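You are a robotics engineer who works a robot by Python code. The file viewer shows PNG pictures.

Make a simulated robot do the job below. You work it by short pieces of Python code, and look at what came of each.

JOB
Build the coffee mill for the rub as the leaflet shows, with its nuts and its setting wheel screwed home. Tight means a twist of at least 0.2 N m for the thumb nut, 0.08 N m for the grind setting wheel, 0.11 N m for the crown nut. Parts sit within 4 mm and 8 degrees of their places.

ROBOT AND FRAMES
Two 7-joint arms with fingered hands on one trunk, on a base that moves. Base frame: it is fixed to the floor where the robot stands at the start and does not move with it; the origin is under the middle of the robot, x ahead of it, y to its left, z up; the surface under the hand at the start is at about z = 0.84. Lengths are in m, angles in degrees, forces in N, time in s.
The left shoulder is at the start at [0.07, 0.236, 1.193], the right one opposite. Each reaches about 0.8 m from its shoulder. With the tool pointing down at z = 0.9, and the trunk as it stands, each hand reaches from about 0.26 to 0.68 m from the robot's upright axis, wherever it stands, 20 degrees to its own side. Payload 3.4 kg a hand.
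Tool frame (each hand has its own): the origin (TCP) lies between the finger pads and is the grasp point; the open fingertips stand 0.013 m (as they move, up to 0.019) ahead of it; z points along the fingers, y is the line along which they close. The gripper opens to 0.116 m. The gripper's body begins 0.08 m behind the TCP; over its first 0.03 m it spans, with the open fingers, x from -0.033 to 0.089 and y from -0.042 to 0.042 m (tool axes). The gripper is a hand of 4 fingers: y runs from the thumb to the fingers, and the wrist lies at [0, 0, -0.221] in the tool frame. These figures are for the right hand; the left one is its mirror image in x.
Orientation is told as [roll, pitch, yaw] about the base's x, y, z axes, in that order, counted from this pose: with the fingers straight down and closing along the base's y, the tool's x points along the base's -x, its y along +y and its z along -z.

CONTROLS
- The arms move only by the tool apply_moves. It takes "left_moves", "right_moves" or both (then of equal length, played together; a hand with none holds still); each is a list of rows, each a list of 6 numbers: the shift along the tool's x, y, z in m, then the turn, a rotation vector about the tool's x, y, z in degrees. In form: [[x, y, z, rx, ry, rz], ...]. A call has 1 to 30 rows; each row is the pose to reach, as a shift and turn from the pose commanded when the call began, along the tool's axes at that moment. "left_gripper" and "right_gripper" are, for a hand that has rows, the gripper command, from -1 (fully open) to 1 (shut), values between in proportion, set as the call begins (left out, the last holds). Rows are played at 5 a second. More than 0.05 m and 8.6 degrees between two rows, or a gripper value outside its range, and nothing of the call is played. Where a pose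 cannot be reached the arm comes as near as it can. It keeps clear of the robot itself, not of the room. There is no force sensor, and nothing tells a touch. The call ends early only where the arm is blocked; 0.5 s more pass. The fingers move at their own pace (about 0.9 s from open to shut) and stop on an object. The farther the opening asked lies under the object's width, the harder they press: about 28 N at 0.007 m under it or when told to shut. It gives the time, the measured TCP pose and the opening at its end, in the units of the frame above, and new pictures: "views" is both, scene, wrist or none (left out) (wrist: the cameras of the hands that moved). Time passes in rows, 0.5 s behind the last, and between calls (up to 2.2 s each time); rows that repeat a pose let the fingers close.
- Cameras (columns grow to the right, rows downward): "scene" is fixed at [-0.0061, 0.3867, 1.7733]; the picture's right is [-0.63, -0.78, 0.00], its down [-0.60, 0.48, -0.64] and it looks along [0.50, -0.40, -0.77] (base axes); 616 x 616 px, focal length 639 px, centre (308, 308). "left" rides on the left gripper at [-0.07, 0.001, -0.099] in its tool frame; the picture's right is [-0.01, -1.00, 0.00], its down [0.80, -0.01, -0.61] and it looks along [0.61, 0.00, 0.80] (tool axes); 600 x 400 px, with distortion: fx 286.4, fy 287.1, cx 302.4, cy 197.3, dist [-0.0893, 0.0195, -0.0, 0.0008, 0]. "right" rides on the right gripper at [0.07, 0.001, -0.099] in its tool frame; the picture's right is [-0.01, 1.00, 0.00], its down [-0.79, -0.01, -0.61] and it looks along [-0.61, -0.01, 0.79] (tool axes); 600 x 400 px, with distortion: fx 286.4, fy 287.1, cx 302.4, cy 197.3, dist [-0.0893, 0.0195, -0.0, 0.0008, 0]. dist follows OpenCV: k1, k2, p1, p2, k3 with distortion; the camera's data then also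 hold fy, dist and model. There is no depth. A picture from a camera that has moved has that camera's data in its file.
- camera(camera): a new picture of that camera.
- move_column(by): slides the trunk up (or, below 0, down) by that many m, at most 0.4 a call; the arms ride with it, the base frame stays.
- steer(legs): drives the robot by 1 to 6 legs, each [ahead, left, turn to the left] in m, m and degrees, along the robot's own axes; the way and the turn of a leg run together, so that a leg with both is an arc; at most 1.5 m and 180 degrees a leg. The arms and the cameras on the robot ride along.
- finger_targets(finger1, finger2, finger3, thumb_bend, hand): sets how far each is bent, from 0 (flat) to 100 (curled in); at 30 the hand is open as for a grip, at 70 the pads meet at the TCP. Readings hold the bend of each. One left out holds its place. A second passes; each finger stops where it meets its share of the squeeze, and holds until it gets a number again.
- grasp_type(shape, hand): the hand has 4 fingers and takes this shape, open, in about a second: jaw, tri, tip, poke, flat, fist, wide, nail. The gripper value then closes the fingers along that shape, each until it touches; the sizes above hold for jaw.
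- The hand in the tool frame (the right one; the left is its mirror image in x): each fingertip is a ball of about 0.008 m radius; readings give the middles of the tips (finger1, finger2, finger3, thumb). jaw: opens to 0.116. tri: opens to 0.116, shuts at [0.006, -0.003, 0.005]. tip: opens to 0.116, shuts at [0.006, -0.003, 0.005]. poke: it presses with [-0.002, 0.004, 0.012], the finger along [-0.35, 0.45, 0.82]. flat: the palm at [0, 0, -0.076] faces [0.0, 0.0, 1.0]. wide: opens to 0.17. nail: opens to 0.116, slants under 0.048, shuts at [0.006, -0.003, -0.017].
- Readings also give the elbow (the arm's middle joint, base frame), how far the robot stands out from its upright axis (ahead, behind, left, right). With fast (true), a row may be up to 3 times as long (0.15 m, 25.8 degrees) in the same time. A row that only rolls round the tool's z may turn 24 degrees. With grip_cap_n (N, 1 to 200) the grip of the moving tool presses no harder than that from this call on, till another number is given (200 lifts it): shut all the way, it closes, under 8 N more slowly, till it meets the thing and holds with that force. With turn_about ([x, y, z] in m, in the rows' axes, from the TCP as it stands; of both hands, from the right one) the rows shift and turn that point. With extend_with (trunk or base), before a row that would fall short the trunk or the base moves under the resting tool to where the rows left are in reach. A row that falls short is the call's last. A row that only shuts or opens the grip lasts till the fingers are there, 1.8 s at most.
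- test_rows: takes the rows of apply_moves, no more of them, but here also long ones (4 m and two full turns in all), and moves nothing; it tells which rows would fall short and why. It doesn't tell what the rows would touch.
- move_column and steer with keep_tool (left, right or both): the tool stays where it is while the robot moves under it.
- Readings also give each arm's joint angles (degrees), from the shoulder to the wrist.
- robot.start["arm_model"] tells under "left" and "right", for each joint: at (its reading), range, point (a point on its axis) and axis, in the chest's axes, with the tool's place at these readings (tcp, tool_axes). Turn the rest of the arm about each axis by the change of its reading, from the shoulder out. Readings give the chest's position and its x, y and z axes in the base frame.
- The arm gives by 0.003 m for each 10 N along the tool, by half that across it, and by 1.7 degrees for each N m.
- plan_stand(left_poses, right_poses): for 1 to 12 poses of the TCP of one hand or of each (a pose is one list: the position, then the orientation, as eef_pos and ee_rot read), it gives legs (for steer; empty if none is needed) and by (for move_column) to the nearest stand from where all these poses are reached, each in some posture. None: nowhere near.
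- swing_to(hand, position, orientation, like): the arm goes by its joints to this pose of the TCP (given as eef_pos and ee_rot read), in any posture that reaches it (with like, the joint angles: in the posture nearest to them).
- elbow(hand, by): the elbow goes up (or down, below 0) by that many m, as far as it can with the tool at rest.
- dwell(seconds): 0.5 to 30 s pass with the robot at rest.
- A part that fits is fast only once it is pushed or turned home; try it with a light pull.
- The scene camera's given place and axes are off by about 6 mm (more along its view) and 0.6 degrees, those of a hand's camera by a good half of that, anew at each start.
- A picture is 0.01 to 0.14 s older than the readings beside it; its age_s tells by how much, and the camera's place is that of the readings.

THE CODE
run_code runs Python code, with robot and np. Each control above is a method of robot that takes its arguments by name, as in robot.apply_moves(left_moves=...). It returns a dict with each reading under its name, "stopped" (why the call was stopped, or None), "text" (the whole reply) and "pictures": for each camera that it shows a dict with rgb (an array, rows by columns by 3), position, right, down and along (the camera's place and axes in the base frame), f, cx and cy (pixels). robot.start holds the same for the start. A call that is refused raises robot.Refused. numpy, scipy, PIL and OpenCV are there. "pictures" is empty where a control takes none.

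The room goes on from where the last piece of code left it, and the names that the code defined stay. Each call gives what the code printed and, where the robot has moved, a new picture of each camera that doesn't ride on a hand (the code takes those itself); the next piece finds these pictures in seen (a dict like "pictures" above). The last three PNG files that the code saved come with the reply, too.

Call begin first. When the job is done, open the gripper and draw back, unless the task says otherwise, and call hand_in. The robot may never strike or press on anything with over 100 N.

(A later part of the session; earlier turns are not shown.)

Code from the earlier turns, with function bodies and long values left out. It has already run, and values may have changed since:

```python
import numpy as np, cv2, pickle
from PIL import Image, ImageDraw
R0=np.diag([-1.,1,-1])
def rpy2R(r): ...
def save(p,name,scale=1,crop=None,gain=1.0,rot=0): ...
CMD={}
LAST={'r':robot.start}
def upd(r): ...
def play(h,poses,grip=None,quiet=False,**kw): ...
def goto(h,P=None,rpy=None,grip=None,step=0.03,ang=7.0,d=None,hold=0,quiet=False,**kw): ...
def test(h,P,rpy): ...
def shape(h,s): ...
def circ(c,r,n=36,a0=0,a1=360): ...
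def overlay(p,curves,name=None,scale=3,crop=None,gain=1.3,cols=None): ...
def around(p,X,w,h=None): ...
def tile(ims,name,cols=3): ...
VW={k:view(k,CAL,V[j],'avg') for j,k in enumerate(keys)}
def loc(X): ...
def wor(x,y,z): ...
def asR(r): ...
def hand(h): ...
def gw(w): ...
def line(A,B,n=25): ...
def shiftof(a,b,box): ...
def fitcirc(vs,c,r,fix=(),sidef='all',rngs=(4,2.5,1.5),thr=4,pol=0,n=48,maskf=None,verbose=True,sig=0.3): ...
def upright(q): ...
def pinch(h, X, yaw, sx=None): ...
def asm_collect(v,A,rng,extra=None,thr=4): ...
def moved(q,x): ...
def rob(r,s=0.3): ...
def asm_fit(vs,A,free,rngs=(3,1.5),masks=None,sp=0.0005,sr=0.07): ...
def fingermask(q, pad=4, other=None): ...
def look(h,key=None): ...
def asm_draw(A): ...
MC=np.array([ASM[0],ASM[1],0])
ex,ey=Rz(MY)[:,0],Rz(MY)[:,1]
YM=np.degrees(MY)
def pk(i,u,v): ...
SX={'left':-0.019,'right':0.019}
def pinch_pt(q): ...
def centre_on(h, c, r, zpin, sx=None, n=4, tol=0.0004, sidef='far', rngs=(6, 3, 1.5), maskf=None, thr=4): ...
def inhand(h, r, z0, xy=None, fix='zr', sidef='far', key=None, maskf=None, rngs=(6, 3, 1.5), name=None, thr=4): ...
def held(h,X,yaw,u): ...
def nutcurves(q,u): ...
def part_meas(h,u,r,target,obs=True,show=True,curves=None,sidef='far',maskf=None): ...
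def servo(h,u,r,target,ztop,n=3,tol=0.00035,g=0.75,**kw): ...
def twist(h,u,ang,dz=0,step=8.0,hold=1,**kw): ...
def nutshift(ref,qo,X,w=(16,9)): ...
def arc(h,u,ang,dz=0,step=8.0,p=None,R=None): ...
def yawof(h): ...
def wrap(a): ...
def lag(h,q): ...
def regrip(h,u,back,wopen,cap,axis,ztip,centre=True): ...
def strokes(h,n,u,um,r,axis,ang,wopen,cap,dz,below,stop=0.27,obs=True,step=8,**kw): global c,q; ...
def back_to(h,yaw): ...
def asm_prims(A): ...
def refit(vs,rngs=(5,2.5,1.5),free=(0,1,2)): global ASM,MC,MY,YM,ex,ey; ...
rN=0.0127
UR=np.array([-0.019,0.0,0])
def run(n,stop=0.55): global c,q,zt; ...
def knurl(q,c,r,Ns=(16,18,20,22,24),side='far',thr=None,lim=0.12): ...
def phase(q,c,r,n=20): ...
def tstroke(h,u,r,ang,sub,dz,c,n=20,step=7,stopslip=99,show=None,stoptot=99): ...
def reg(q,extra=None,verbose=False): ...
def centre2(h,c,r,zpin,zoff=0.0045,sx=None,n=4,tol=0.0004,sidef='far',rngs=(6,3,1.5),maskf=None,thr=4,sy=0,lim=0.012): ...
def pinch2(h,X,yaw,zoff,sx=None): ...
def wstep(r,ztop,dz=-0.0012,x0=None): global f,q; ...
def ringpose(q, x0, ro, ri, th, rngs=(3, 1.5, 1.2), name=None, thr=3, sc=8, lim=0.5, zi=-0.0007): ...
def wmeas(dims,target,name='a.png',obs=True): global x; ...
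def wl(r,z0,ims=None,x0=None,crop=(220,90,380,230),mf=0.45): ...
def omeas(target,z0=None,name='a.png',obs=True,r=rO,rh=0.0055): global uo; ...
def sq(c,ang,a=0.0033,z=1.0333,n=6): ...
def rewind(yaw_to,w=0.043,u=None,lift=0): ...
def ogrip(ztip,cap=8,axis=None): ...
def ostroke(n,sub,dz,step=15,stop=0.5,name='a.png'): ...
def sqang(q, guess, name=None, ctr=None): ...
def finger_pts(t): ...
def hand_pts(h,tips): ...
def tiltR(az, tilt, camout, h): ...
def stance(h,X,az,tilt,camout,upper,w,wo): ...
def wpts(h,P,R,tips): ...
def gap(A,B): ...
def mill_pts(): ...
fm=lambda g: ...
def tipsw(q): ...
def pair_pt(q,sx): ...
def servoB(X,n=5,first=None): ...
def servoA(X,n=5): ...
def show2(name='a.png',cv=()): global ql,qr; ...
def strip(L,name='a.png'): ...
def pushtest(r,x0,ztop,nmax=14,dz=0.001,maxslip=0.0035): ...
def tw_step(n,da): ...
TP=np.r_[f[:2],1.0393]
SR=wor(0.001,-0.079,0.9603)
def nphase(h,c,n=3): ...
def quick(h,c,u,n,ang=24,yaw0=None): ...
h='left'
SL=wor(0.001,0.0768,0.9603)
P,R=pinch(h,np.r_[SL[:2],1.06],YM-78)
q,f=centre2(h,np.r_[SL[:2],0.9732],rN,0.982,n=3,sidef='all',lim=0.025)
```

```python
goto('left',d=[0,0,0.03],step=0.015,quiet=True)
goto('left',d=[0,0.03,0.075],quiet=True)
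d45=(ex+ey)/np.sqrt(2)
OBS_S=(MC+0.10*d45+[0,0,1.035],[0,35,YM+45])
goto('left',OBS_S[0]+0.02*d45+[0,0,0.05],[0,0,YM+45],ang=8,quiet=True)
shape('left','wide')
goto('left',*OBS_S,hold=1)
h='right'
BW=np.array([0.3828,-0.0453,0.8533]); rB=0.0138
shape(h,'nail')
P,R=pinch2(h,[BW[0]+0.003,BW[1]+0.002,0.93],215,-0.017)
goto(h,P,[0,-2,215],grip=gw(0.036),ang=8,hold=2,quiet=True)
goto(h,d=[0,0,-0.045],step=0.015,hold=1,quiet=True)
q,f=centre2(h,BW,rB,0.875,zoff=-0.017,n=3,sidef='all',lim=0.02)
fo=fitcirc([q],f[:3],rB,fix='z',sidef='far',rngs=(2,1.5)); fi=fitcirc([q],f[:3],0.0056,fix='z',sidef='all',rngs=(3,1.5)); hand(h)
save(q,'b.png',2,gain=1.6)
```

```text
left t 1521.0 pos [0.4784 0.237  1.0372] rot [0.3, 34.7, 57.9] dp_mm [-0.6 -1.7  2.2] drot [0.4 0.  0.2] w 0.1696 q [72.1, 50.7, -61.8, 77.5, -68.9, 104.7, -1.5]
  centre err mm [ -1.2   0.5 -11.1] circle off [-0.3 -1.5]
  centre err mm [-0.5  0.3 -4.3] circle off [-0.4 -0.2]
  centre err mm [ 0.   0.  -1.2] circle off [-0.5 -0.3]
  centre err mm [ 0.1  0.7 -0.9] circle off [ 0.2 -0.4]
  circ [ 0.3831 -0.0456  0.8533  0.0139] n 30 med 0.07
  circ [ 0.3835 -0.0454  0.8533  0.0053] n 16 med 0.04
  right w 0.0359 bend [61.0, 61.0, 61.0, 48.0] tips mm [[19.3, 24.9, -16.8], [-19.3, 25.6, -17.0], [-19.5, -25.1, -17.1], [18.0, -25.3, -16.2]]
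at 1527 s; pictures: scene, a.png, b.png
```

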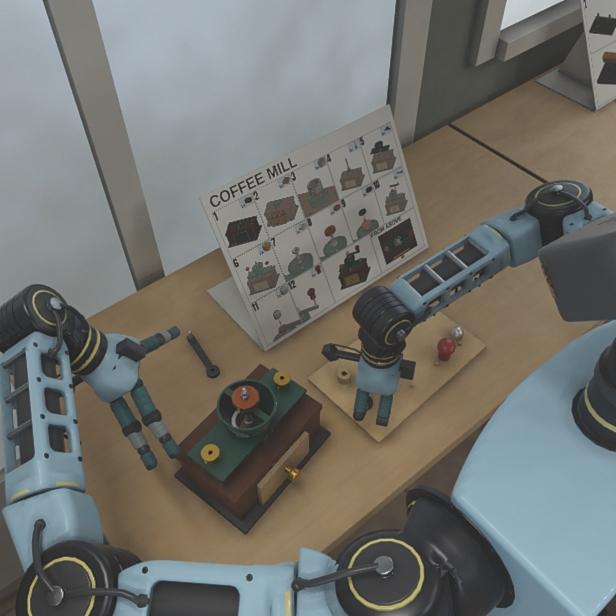

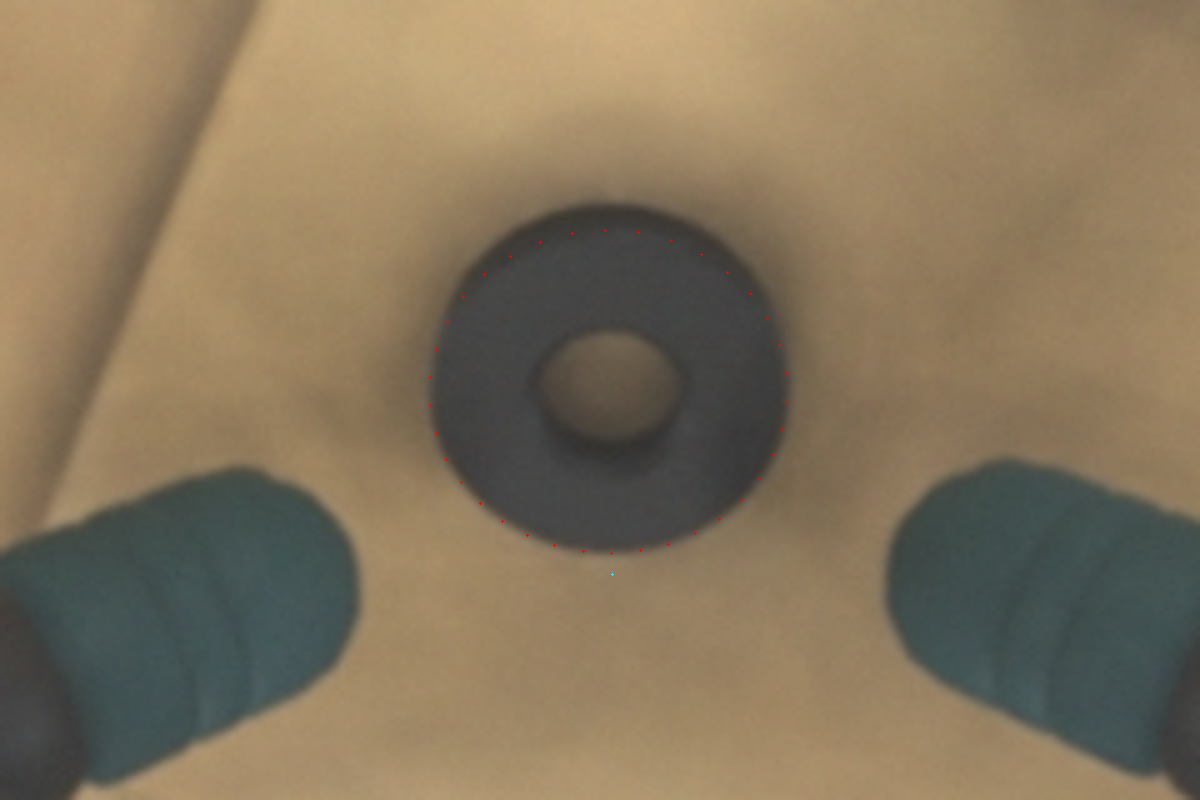

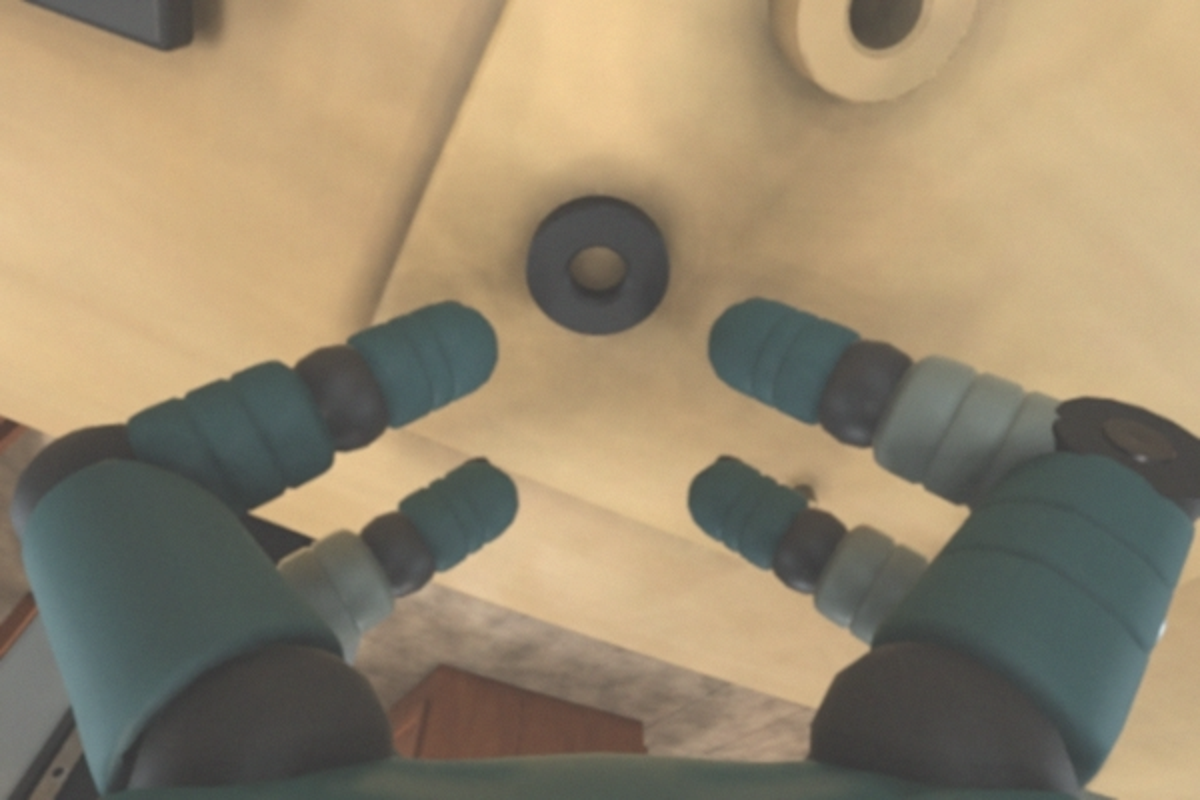

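```python
BW=np.array([0.3831,-0.0456,0.8533]); rB=0.0139
goto(h,d=[0,0,-0.012],step=0.006,hold=1,quiet=True)
q,f=centre2(h,BW,rB,0.861,zoff=-0.017,n=4,sidef='far',lim=0.025)
def wl(r,z0,ims=None,x0=None,crop=(220,90,380,230),mf=0.45,sidef='far'):
    q=look(h); uq=upright(q)
    f=fitcirc([uq],[-SX[h] if x0 is None else x0,0,z0],r,fix='r',sidef=sidef,verbose=False,rngs=(5,3,1.5),thr=2.5)
    print('cmd',round(CMD[h][0][2],4),'tool',round(q['T'][0][2],4),'part',np.round(f[:3]*1000,1),'world z',round(q['T'][0][2]+f[2],4),'tips z',np.round(q['tips'][:,2]*1000,1),'y',np.round(q['tips'][:,1]*1000,1))
    if ims is not None: ims.append(overlay(uq,[circ(f[:3],r)[0]],None,3,crop=crop,gain=1.9))
    return f
ls=[]
for k in range(9):
    goto(h,d=[0,0,-0.0012],hold=1,quiet=True); tz=look(h)['T'][0][2]; ls.append(tz-CMD[h][0][2]); print(round(tz,4),round(ls[-1]*1000,1))
    if k>2 and ls[-1]>np.median(ls[:3])+0.0026: break
ims=[]; f=wl(rB,0.0127,ims)
goto(h,grip=1,hold=9,grip_cap_n=14,quiet=True); f=wl(rB,0.0137,ims)
for k in range(7):
    goto(h,d=[0,0,0.002],hold=0,quiet=True); f=wl(rB,max(0.0095,f[2]-0.001),ims if k in(1,2,4,6) else None)
tile(ims,'a.png',3)
```

```text
centre err mm [ 0.   0.7 -4. ] circle off [-0.9 -0.2]
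  centre err mm [ 0.3 -0.2 -0.4] circle off [-0.8 -0.3]
0.8438 1.4
0.8435 2.3
0.8417 1.7
0.8414 2.6
0.8413 3.7
0.8411 4.7
cmd 0.8364 tool 0.8411 part [-19.8  -0.2  13.9] world z 0.855 tips z [-16.8 -17.  -17.1 -16.2] y [ 24.9  25.6 -25.1 -25.3]
cmd 0.8364 tool 0.8405 part [-20.5   0.8  16.3] world z 0.8568 tips z [-18.6 -18.1 -18.7 -18.2] y [ 19.1   6.2  -6.5 -17.5]
cmd 0.8384 tool 0.8407 part [-20.9   0.8  16.8] world z 0.8575 tips z [-18.6 -18.1 -18.7 -18.2] y [ 19.1   6.2  -6.5 -17.5]
cmd 0.8404 tool 0.8433 part [-18.4   0.6  11.7] world z 0.855 tips z [-18.9 -18.1 -18.7 -19.1] y [ 17.1   6.2  -6.5 -17.1]
cmd 0.8424 tool 0.8448 part [-18.    0.6  10.5] world z 0.8553 tips z [-18.5 -18.  -18.7 -18.5] y [ 16.3   4.5  -6.5 -16. ]
cmd 0.8444 tool 0.8454 part [-18.1   0.7  10.3] world z 0.8557 tips z [-17.4 -18.  -17.2 -18.5] y [ 16.6   4.5  -5.3 -16. ]
cmd 0.8464 tool 0.8484 part [-18.    0.7  10.1] world z 0.8586 tips z [-17.4 -18.  -17.2 -18.5] y [ 16.6   4.5  -5.3 -16. ]
cmd 0.8484 tool 0.8499 part [-18.1   0.8  10.2] world z 0.86 tips z [-17.4 -18.  -17.2 -18.5] y [ 16.6   4.5  -5.3 -16. ]
cmd 0.8504 tool 0.8522 part [-18.    0.7  10. ] world z 0.8622 tips z [-17.4 -18.  -17.2 -18.5] y [ 16.6   4.5  -5.3 -16. ]
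at 1539 s; pictures: scene, a.png
```

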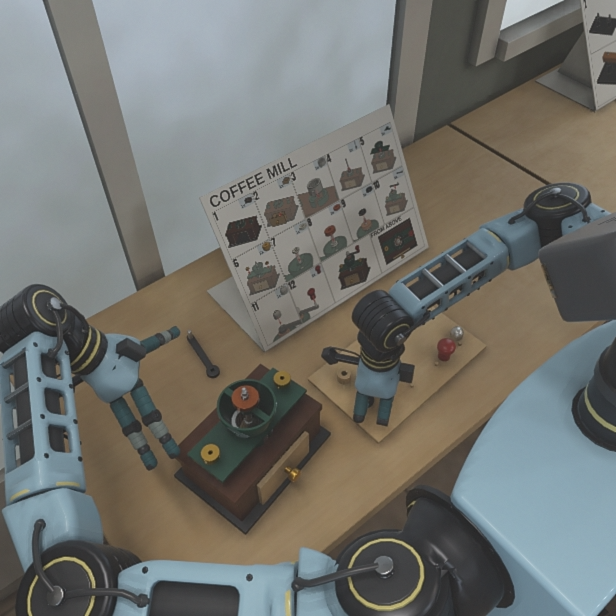

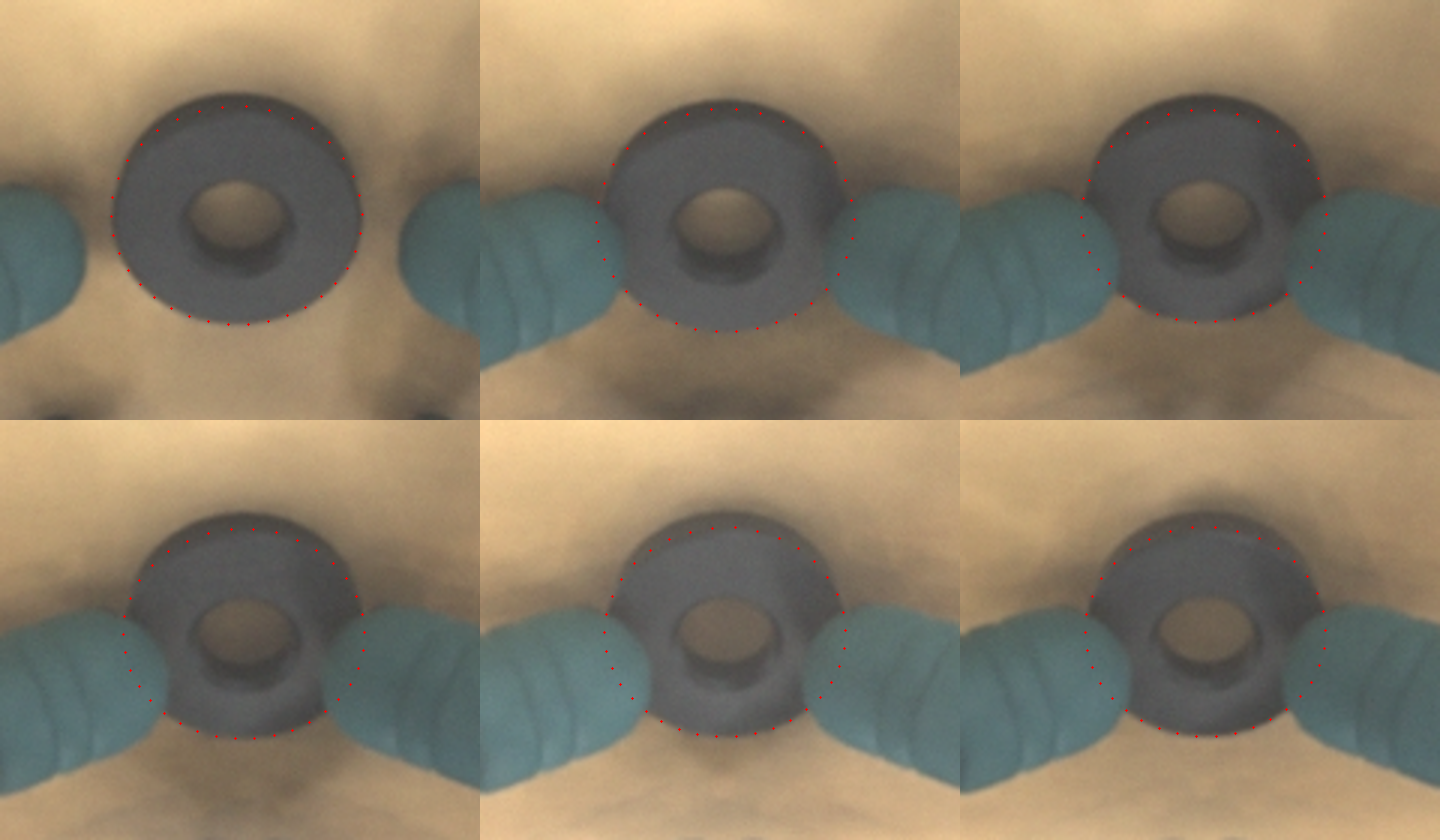

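```python
RBW=(0.0139,0.0057,0.0055)
q=look(h,'bw1'); x=ringpose(q,[-0.0185,0.0007,0.010,0,2],*RBW,thr=2)
upd(robot.dwell(seconds=6))
p0,Rr=CMD[h]
play(h,[(p0+[0.005,-0.012,0.006],Rr),(p0+[0.01,-0.025,0.006],Rr),(p0+[0.005,-0.012,0.006],Rr),(p0,Rr),(p0+[0,0,0.012],Rr),(p0,Rr)],quiet=True)
q=look(h,'bw2'); x1=ringpose(q,x,*RBW,name='b.png',thr=2); hand(h)
sh=shiftof(VW['bw1'],VW['bw2'],(280,135,322,180)); print(sh)
_rp=ringpose
if sh is not None and abs(sh[1])<1.0:
    x=x1
    v=reg(look('left')); 
    goto(h,d=[0,0,0.19],step=0.02,quiet=True)
    P,R=held(h,np.r_[(TP-0.085*ey)[:2],1.0505],YM+225,x[:3])
    goto(h,P+[0.003,0.003,-0.0015],R,step=0.02,hold=1)
    c=wmeas(RBW,TP-0.085*ey)
```

```text
ring [-18.15   0.85  11.15] tilt [0.1 4.1] n [20, 27, 20, 4] med 0.15
  ring [-18.13   0.84  11.08] tilt [-0.2  4.1] n [21, 25, 20, 4] med 0.18
  right w 0.0101 bend [70.0, 77.0, 77.0, 48.0] tips mm [[18.9, 16.6, -17.4], [-18.8, 4.5, -18.0], [-19.3, -5.3, -17.2], [18.6, -16.0, -18.5]]
[0.047 0.077 0.981]
right t 1551.1 pos [0.434  0.0556 1.0392] rot [0.0, -0.3, -122.4] dp_mm [-2.9 -3.5  1.3] drot [-0.3  0.2  0.1] w 0.0094 q [90.1, 5.9, -82.0, 84.6, -90.8, 98.0, -69.0]
  ring [-17.85  -0.2    9.5 ] tilt [2.3 2.6] n [21, 19, 18] med 0.08
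   top-target [-0.8 -0.   9.3] top z 1.0486 lean [-3.4  0. ] tool 1.0391 cmd 1.0379
at 1551 s; pictures: scene, b.png, a.png
```

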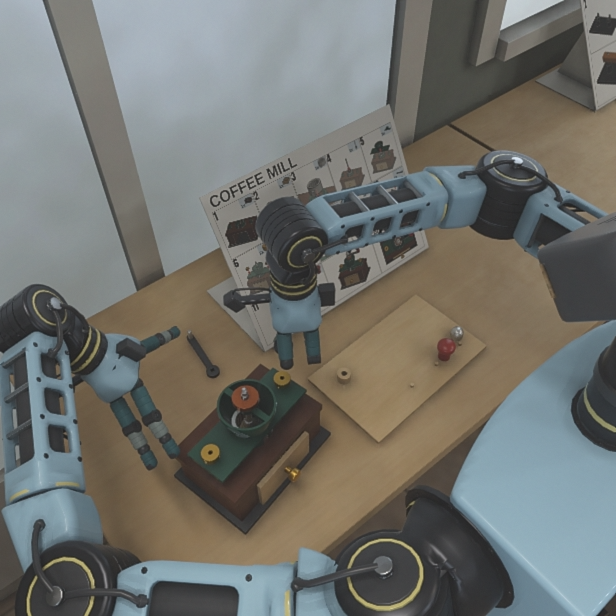

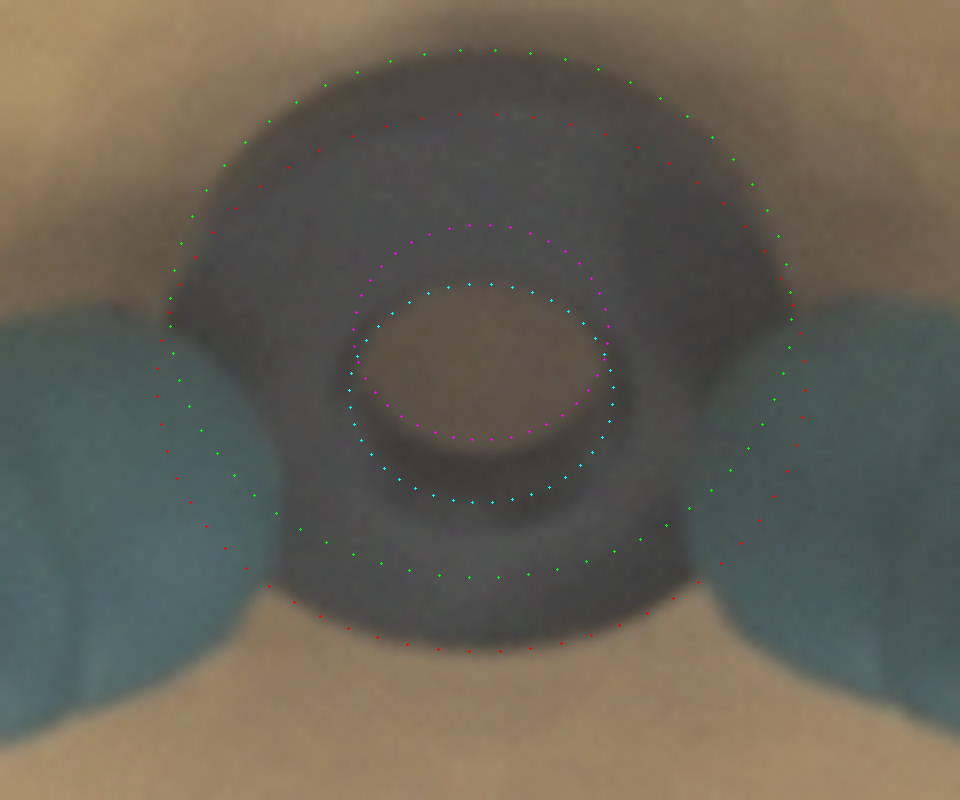

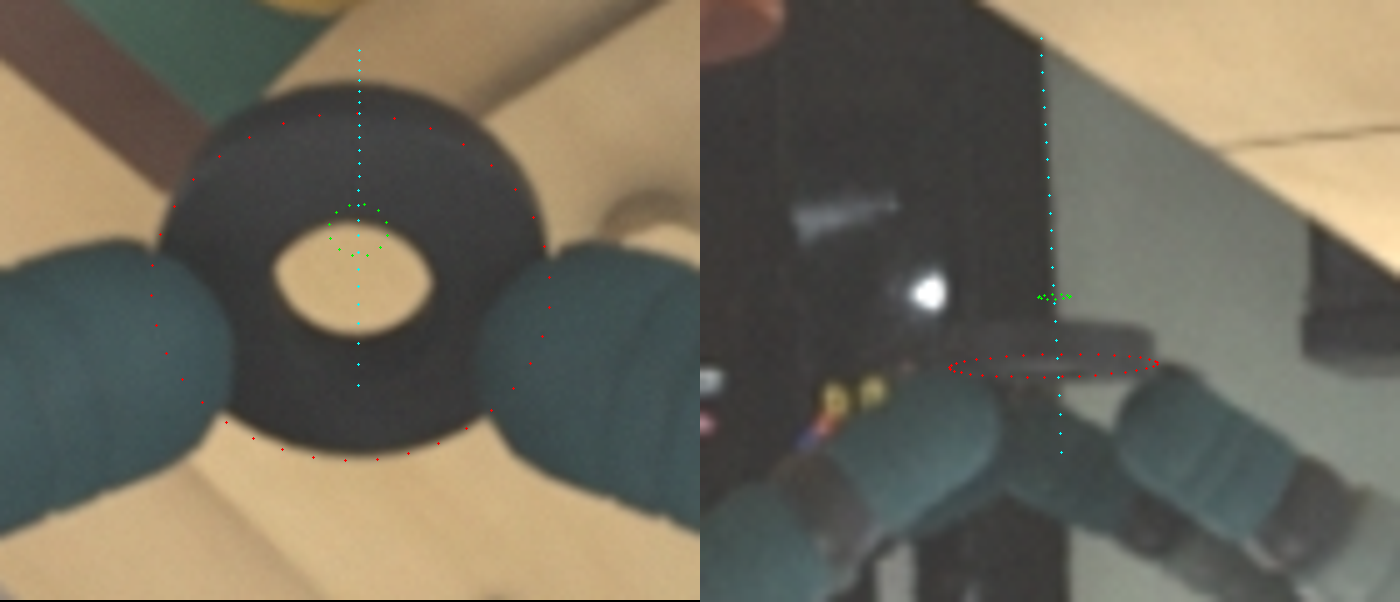

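```python
goto(h,d=0.085*ey+0.0005*ex+[0,0,0.0008],step=0.02,hold=1,quiet=True)
c=wmeas(RBW,TP,name='b.png')
e=(TP-c)[:2]
if np.linalg.norm(e)<0.003:
    goto(h,d=np.r_[0.7*e,-0.002],hold=0,quiet=True)
    goto(h,d=[0,0,-0.005],step=0.003,hold=0,quiet=True)
    c=wmeas(RBW,TP)
```

```text
ring [-17.64   1.09   9.44] tilt [-2.6  2.9] n [17, 13, 9] med 0.1
   top-target [ 1.5 -0.6  8.9] top z 1.0482 lean [-0.1 -3.8] tool 1.0388 cmd 1.0387
  ring [-15.2   -0.56   4.93] tilt [ 4.8 -3.1] n [16, 13, 10] med 0.17
   top-target [-2.5 -0.7 -1.4] top z 1.0379 lean [-1.2  5.8] tool 1.033 cmd 1.0317
at 1554 s; pictures: scene, b.png, a.png
```

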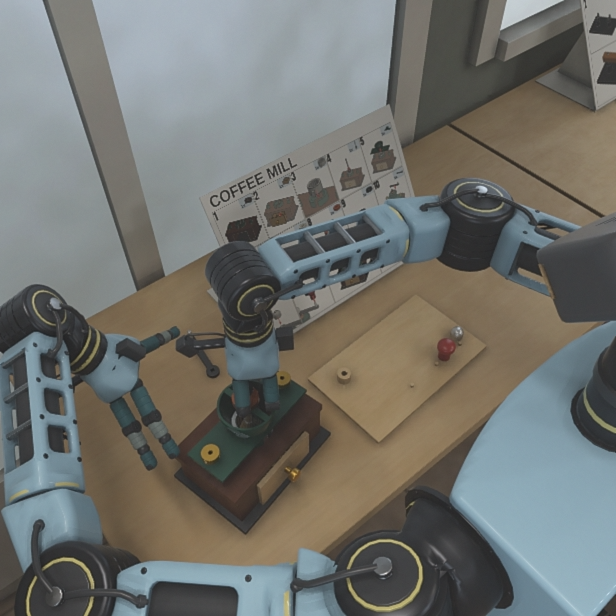

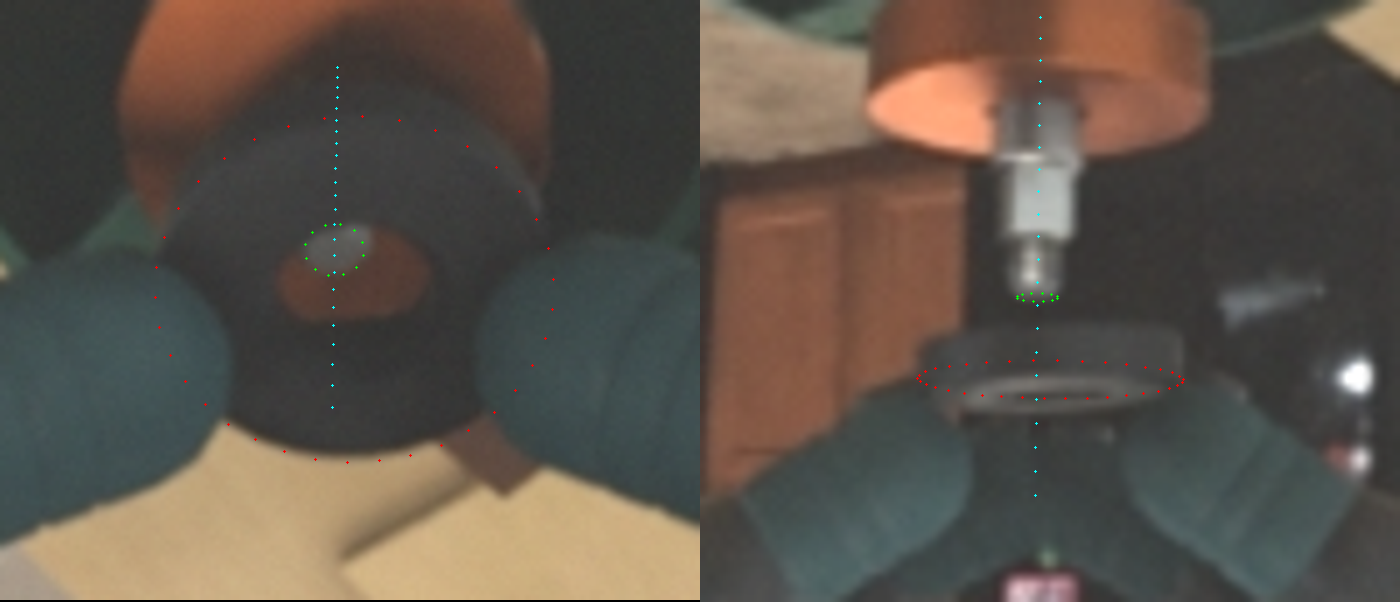

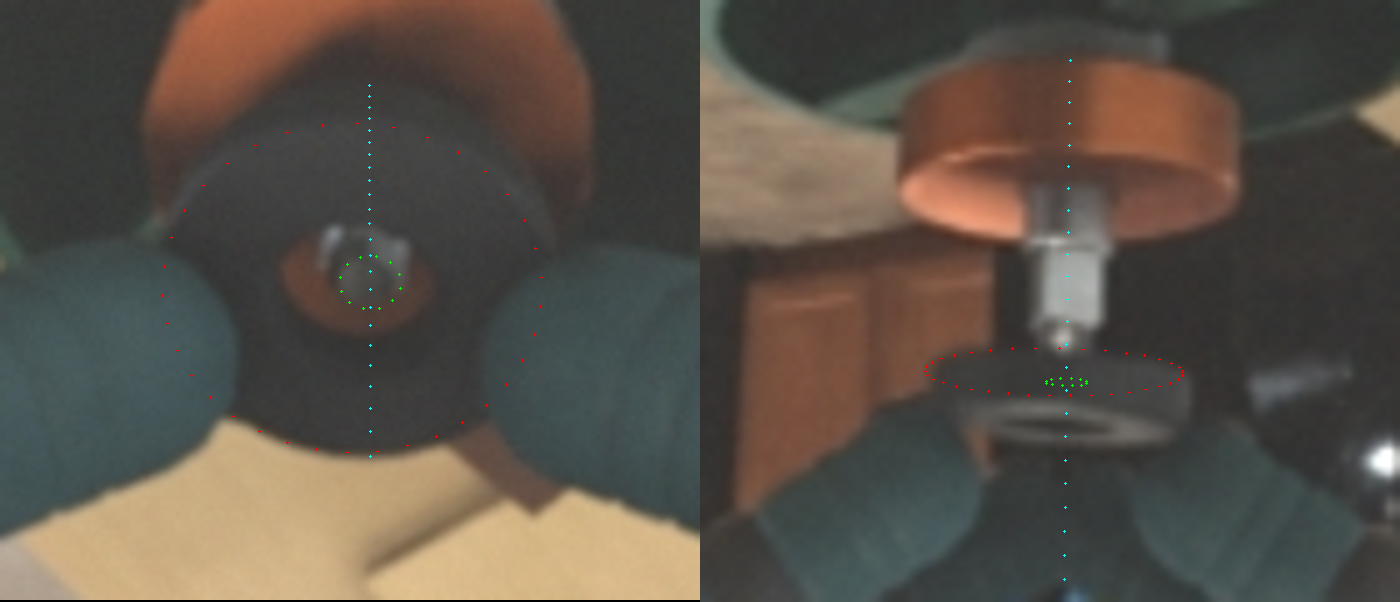

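```python
xf=np.array([-0.0182,0.0,0.011])
def bmeas(name='a.png'):
    q=reg(look(h,'wm')); tp,tR=q['T']; c=tp+tR@R0@xf
    print('   top-target',np.round((loc(c)-loc(TP))*1000,1),'top z',round(c[2],4),'give',round((tp[2]-CMD[h][0][2])*1000,1))
    cv=[circ(c,rB)[0],line(np.r_[TP[:2],1.003],np.r_[TP[:2],1.06],24),circ(TP,0.0022,12)[0],circ(c-[0,0,0.001],0.0057,16)[0]]
    qo=reg(look('left','wmo'))
    tile([overlay(q,cv,None,5,crop=around(q,c,70,60),gain=2),overlay(qo,cv,None,7,crop=around(qo,np.r_[c[:2],c[2]-0.008],50,43),gain=1.7)],name,2); return c
c=bmeas()
for dz in(-0.003,-0.004,-0.004):
    goto(h,d=np.r_[(TP-c)[:2]*0.55,dz],step=0.003,hold=0,quiet=True); c=bmeas()
```

```text
top-target [-0.   1.1  4.7] top z 1.044 give 1.3
   top-target [-0.1  0.5  1.3] top z 1.0406 give 0.9
   top-target [-0.3 -0.1 -2.2] top z 1.0371 give 1.4
   top-target [-0.3  0.6 -5.8] top z 1.0335 give 1.8
at 1557 s; pictures: scene, a.png
```

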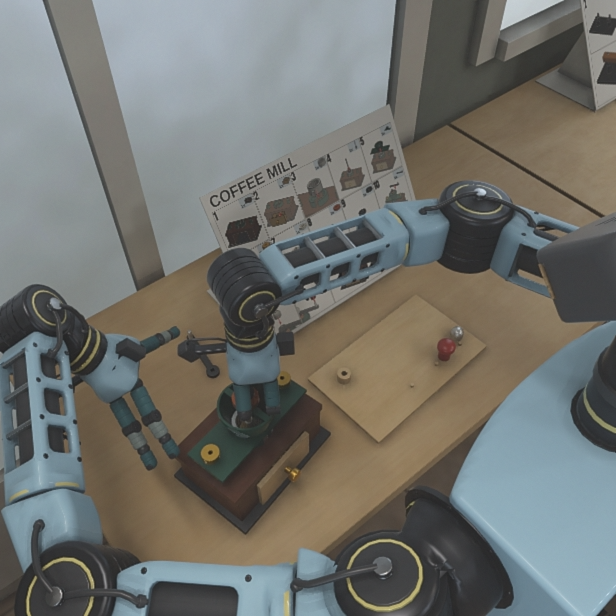

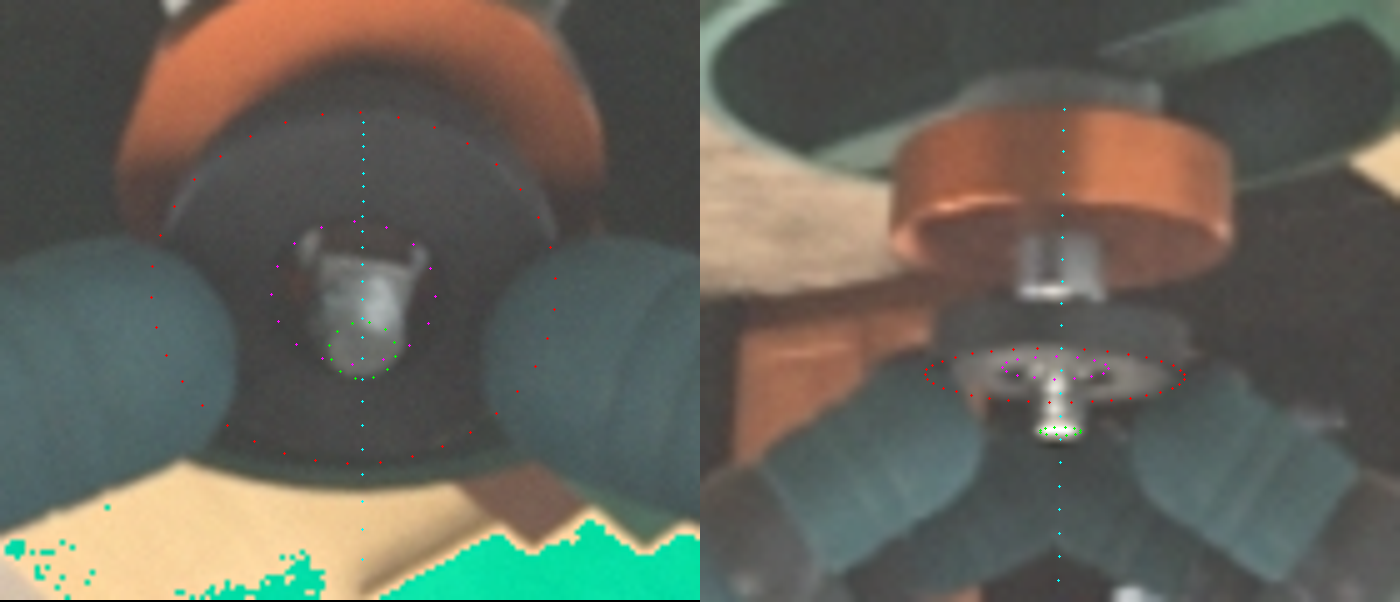

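```python
_ov=overlay
def overlay(p,curves,name=None,scale=3,crop=None,gain=1.3,cols=None): return _ov(p,curves,name,scale,crop,float(gain),cols)
xf=np.array([-0.0182,0.0004,0.011])
for dz in(-0.003,-0.003,-0.002,-0.002):
    goto(h,d=np.r_[(TP-c)[:2]*0.4,dz],step=0.003,hold=0,quiet=True); c=bmeas('b.png')
goto(h,grip=gw(0.04),hold=6,quiet=True)
goto(h,d=[0,0,0.035],step=0.012,hold=1,quiet=True)
q=reg(look(h,'bw5')); qo=reg(look('left','bw5l'))
f=fitcirc([q,qo],np.r_[TP[:2],1.024],rB,fix='r',sidef='far',rngs=(3,1.5)); print(loc(f[:3]))
cv=[circ(f[:3],rB)[0]]
tile([overlay(qo,cv,None,7,crop=around(qo,np.r_[TP[:2],1.02],50,43),gain=1.6),overlay(q,cv,None,7,crop=around(q,np.r_[TP[:2],1.024],50,43),gain=1.7)],'a.png',2)
```

```text
top-target [ 0.2 -0.1 -9.5] top z 1.0298 give 1.2
   top-target [  0.6  -0.  -12.7] top z 1.0266 give 0.9
   top-target [ -0.1   0.4 -14.1] top z 1.0252 give 1.6
   top-target [ -0.4   0.1 -14.4] top z 1.0249 give 3.2
  circ [0.4263 0.1549 1.0248 0.0139] n 54 med 0.19
[0.0012 0.0003 1.0248]
at 1563 s; pictures: scene, b.png, a.png
```

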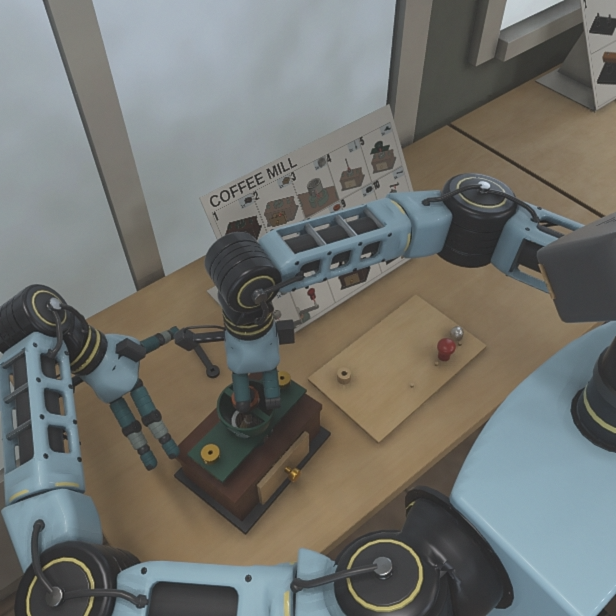

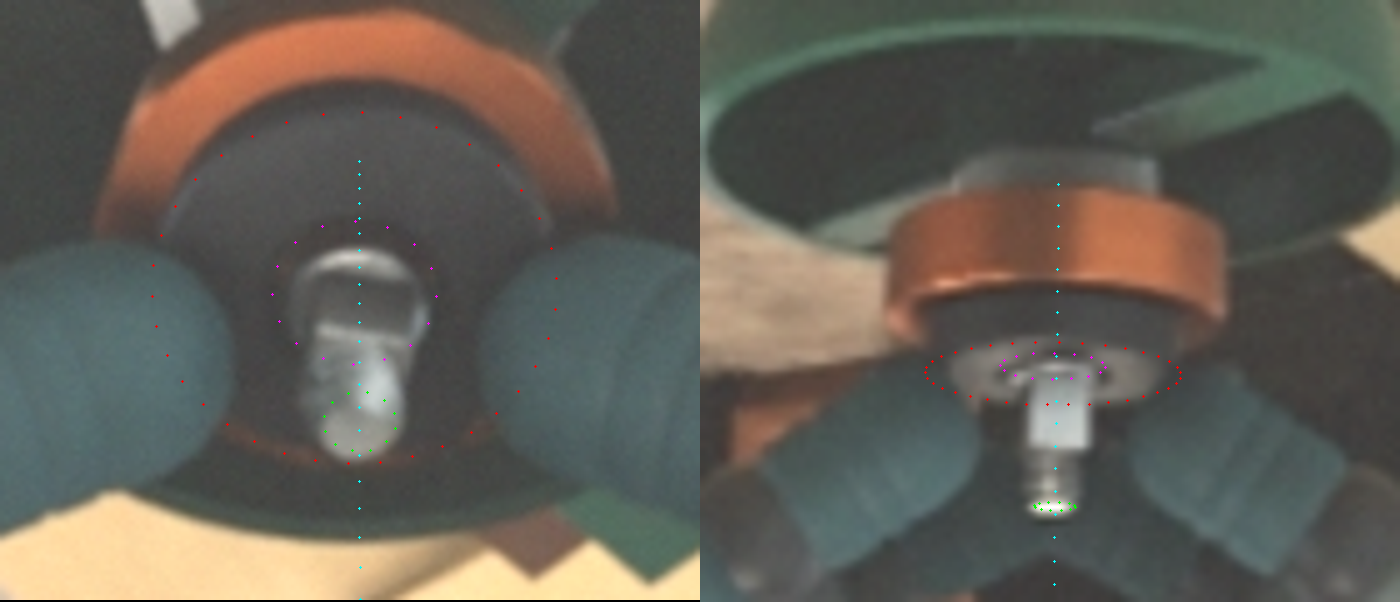

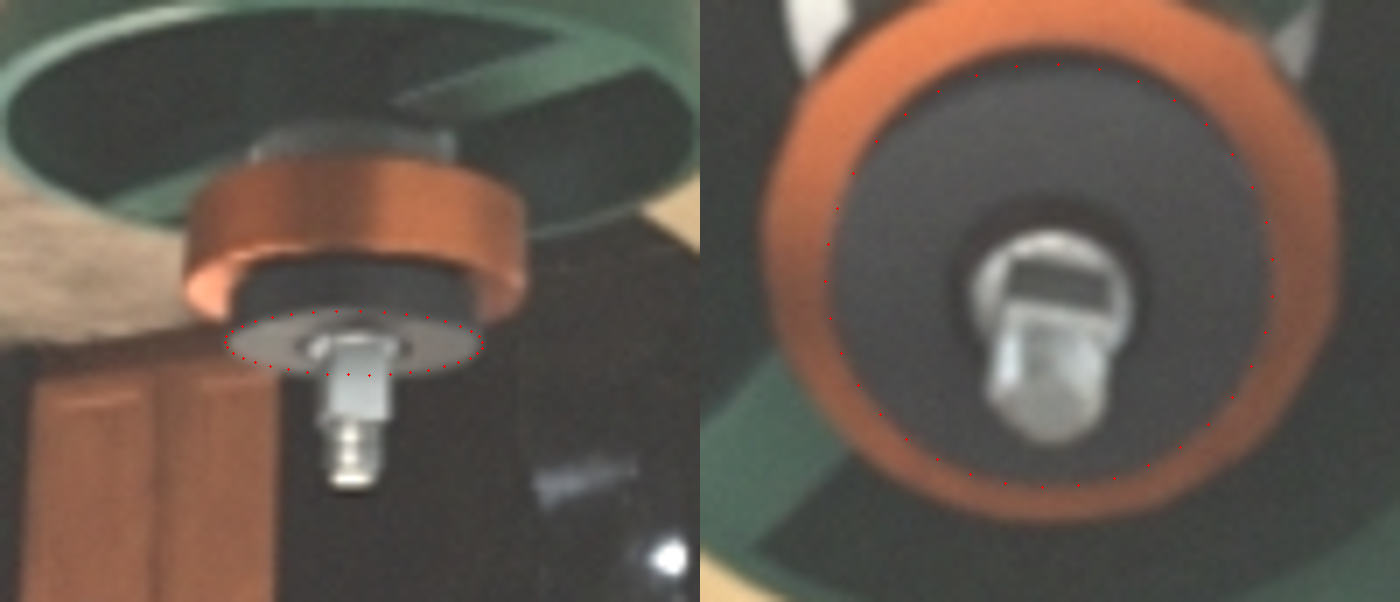

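```python
print('square',[np.round(sqang(reg(look('right')),36)[0],1) for k in range(3)])
goto('right',d=[0,-0.05,0.03],quiet=True)
goto('right',[0.38,-0.12,1.08],[0,0,200],ang=8,grip_cap_n=200,quiet=True)
shape('right','wide')
goto('left',d=[0.01,0.0,0.06],quiet=True)
goto('left',[0.55,0.19,1.09],[0,0,120],ang=8,quiet=True)
shape('left','nail')
goto('left',[0.58,0.15,1.05],[0,0,165],ang=8,grip=gw(0.03),hold=1)
test('left',[0.643,0.110,0.834],[0,0,174])
print(robot.plan_stand(left_poses=[[0.643,0.110,0.834,0,0,174],[0.645,0.110,1.0,0,0,174]])['text'])
q=look('left','ck0'); save(q,'a.png',2,gain=1.4)
```

```text
square [np.float64(33.8), np.float64(33.7), np.float64(33.2)]
left t 1574.6 pos [0.5797 0.1476 1.0518] rot [-0.4, -0.1, 165.2] dp_mm [-0.3 -2.4  1.8] drot [ 0.4 -0.   0.2] w 0.0301 q [92.5, 23.8, -82.1, 64.6, -92.2, 99.1, 116.0]
left hand would fall short: row 1 (row 1: the arm is stretched; short by 0.052 m and 2.0 degrees; no clear posture reaches the last pose from here; it does with the base 0.1 m ahead and 0.0 to the left; it does with the tool turned by [-3.0, -30.0, 0.0] degrees about the base axes; with extend_with the robot looks for a place from which the rows are in reach)
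left fingertips at the last pose, as now bent (base frame): [[0.621, 0.088, 0.853], [0.659, 0.084, 0.854], [0.664, 0.129, 0.853], [0.627, 0.133, 0.853]]
legs: [[0.15, -0.075, 0.0]]
by: 0.0
at 1575 s; pictures: scene, a.png
```

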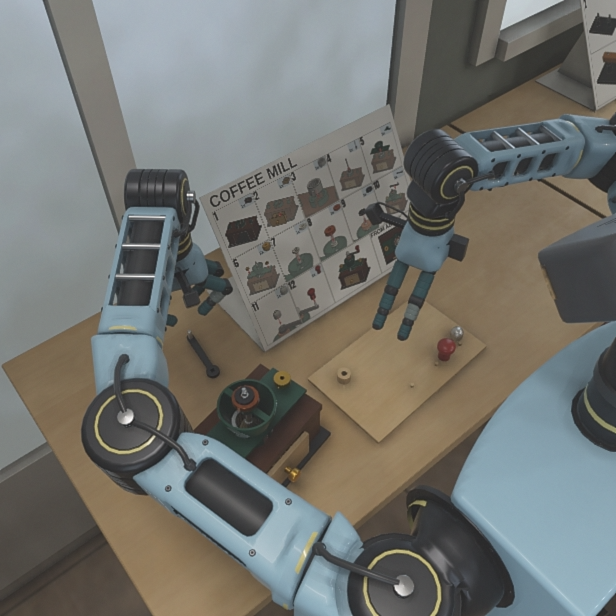

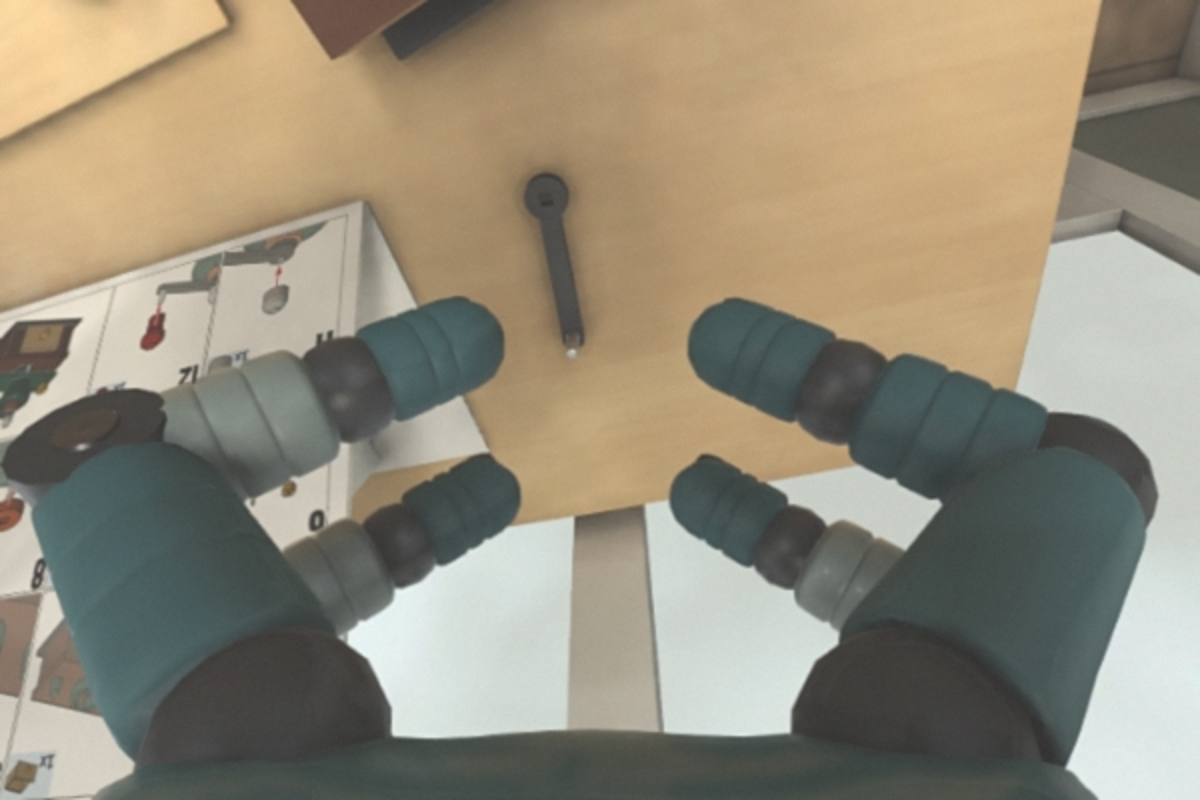

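View /tmp/leaf0.png

```text
The path /tmp/leaf0.png does not exist. Please provide a valid path.
```

```python
import os
import inspect
print(os.getcwd())
for n in ['leaf0','leaf1','leaf2']:
    im=Image.open(n+'.png'); print(im.size); im.save('x_'+n+'.png')
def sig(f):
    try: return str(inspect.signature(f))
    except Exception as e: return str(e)
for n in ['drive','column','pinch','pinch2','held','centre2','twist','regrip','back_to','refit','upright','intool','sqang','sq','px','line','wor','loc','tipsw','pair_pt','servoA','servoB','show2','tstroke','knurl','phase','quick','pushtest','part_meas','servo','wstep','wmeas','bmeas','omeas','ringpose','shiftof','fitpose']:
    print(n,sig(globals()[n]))
```

```text
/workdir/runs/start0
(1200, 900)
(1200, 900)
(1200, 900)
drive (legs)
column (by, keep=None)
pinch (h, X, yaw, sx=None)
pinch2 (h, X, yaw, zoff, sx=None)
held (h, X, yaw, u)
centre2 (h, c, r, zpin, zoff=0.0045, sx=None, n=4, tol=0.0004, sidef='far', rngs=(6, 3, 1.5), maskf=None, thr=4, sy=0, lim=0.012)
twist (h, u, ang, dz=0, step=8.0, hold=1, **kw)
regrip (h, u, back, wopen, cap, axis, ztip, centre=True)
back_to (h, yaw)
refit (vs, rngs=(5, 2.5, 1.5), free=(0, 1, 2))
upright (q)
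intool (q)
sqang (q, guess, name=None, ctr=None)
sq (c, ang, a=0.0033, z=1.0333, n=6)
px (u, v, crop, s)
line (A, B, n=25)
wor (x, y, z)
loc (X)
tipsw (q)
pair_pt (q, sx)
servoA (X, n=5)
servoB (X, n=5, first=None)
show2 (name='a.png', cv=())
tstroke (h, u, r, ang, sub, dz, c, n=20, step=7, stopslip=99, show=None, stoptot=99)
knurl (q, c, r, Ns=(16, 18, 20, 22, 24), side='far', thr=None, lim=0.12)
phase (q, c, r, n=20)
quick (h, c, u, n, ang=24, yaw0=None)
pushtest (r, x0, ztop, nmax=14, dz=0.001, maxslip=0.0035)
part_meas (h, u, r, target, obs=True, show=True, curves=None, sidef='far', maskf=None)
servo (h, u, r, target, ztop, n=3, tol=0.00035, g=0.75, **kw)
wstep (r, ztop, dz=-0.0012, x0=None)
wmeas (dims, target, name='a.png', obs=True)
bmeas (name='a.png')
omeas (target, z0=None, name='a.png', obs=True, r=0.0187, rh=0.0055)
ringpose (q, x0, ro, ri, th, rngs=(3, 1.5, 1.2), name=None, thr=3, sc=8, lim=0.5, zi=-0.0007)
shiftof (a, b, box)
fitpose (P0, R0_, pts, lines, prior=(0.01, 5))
at 1575 s; pictures: x_leaf0.png, x_leaf1.png, x_leaf2.png
```

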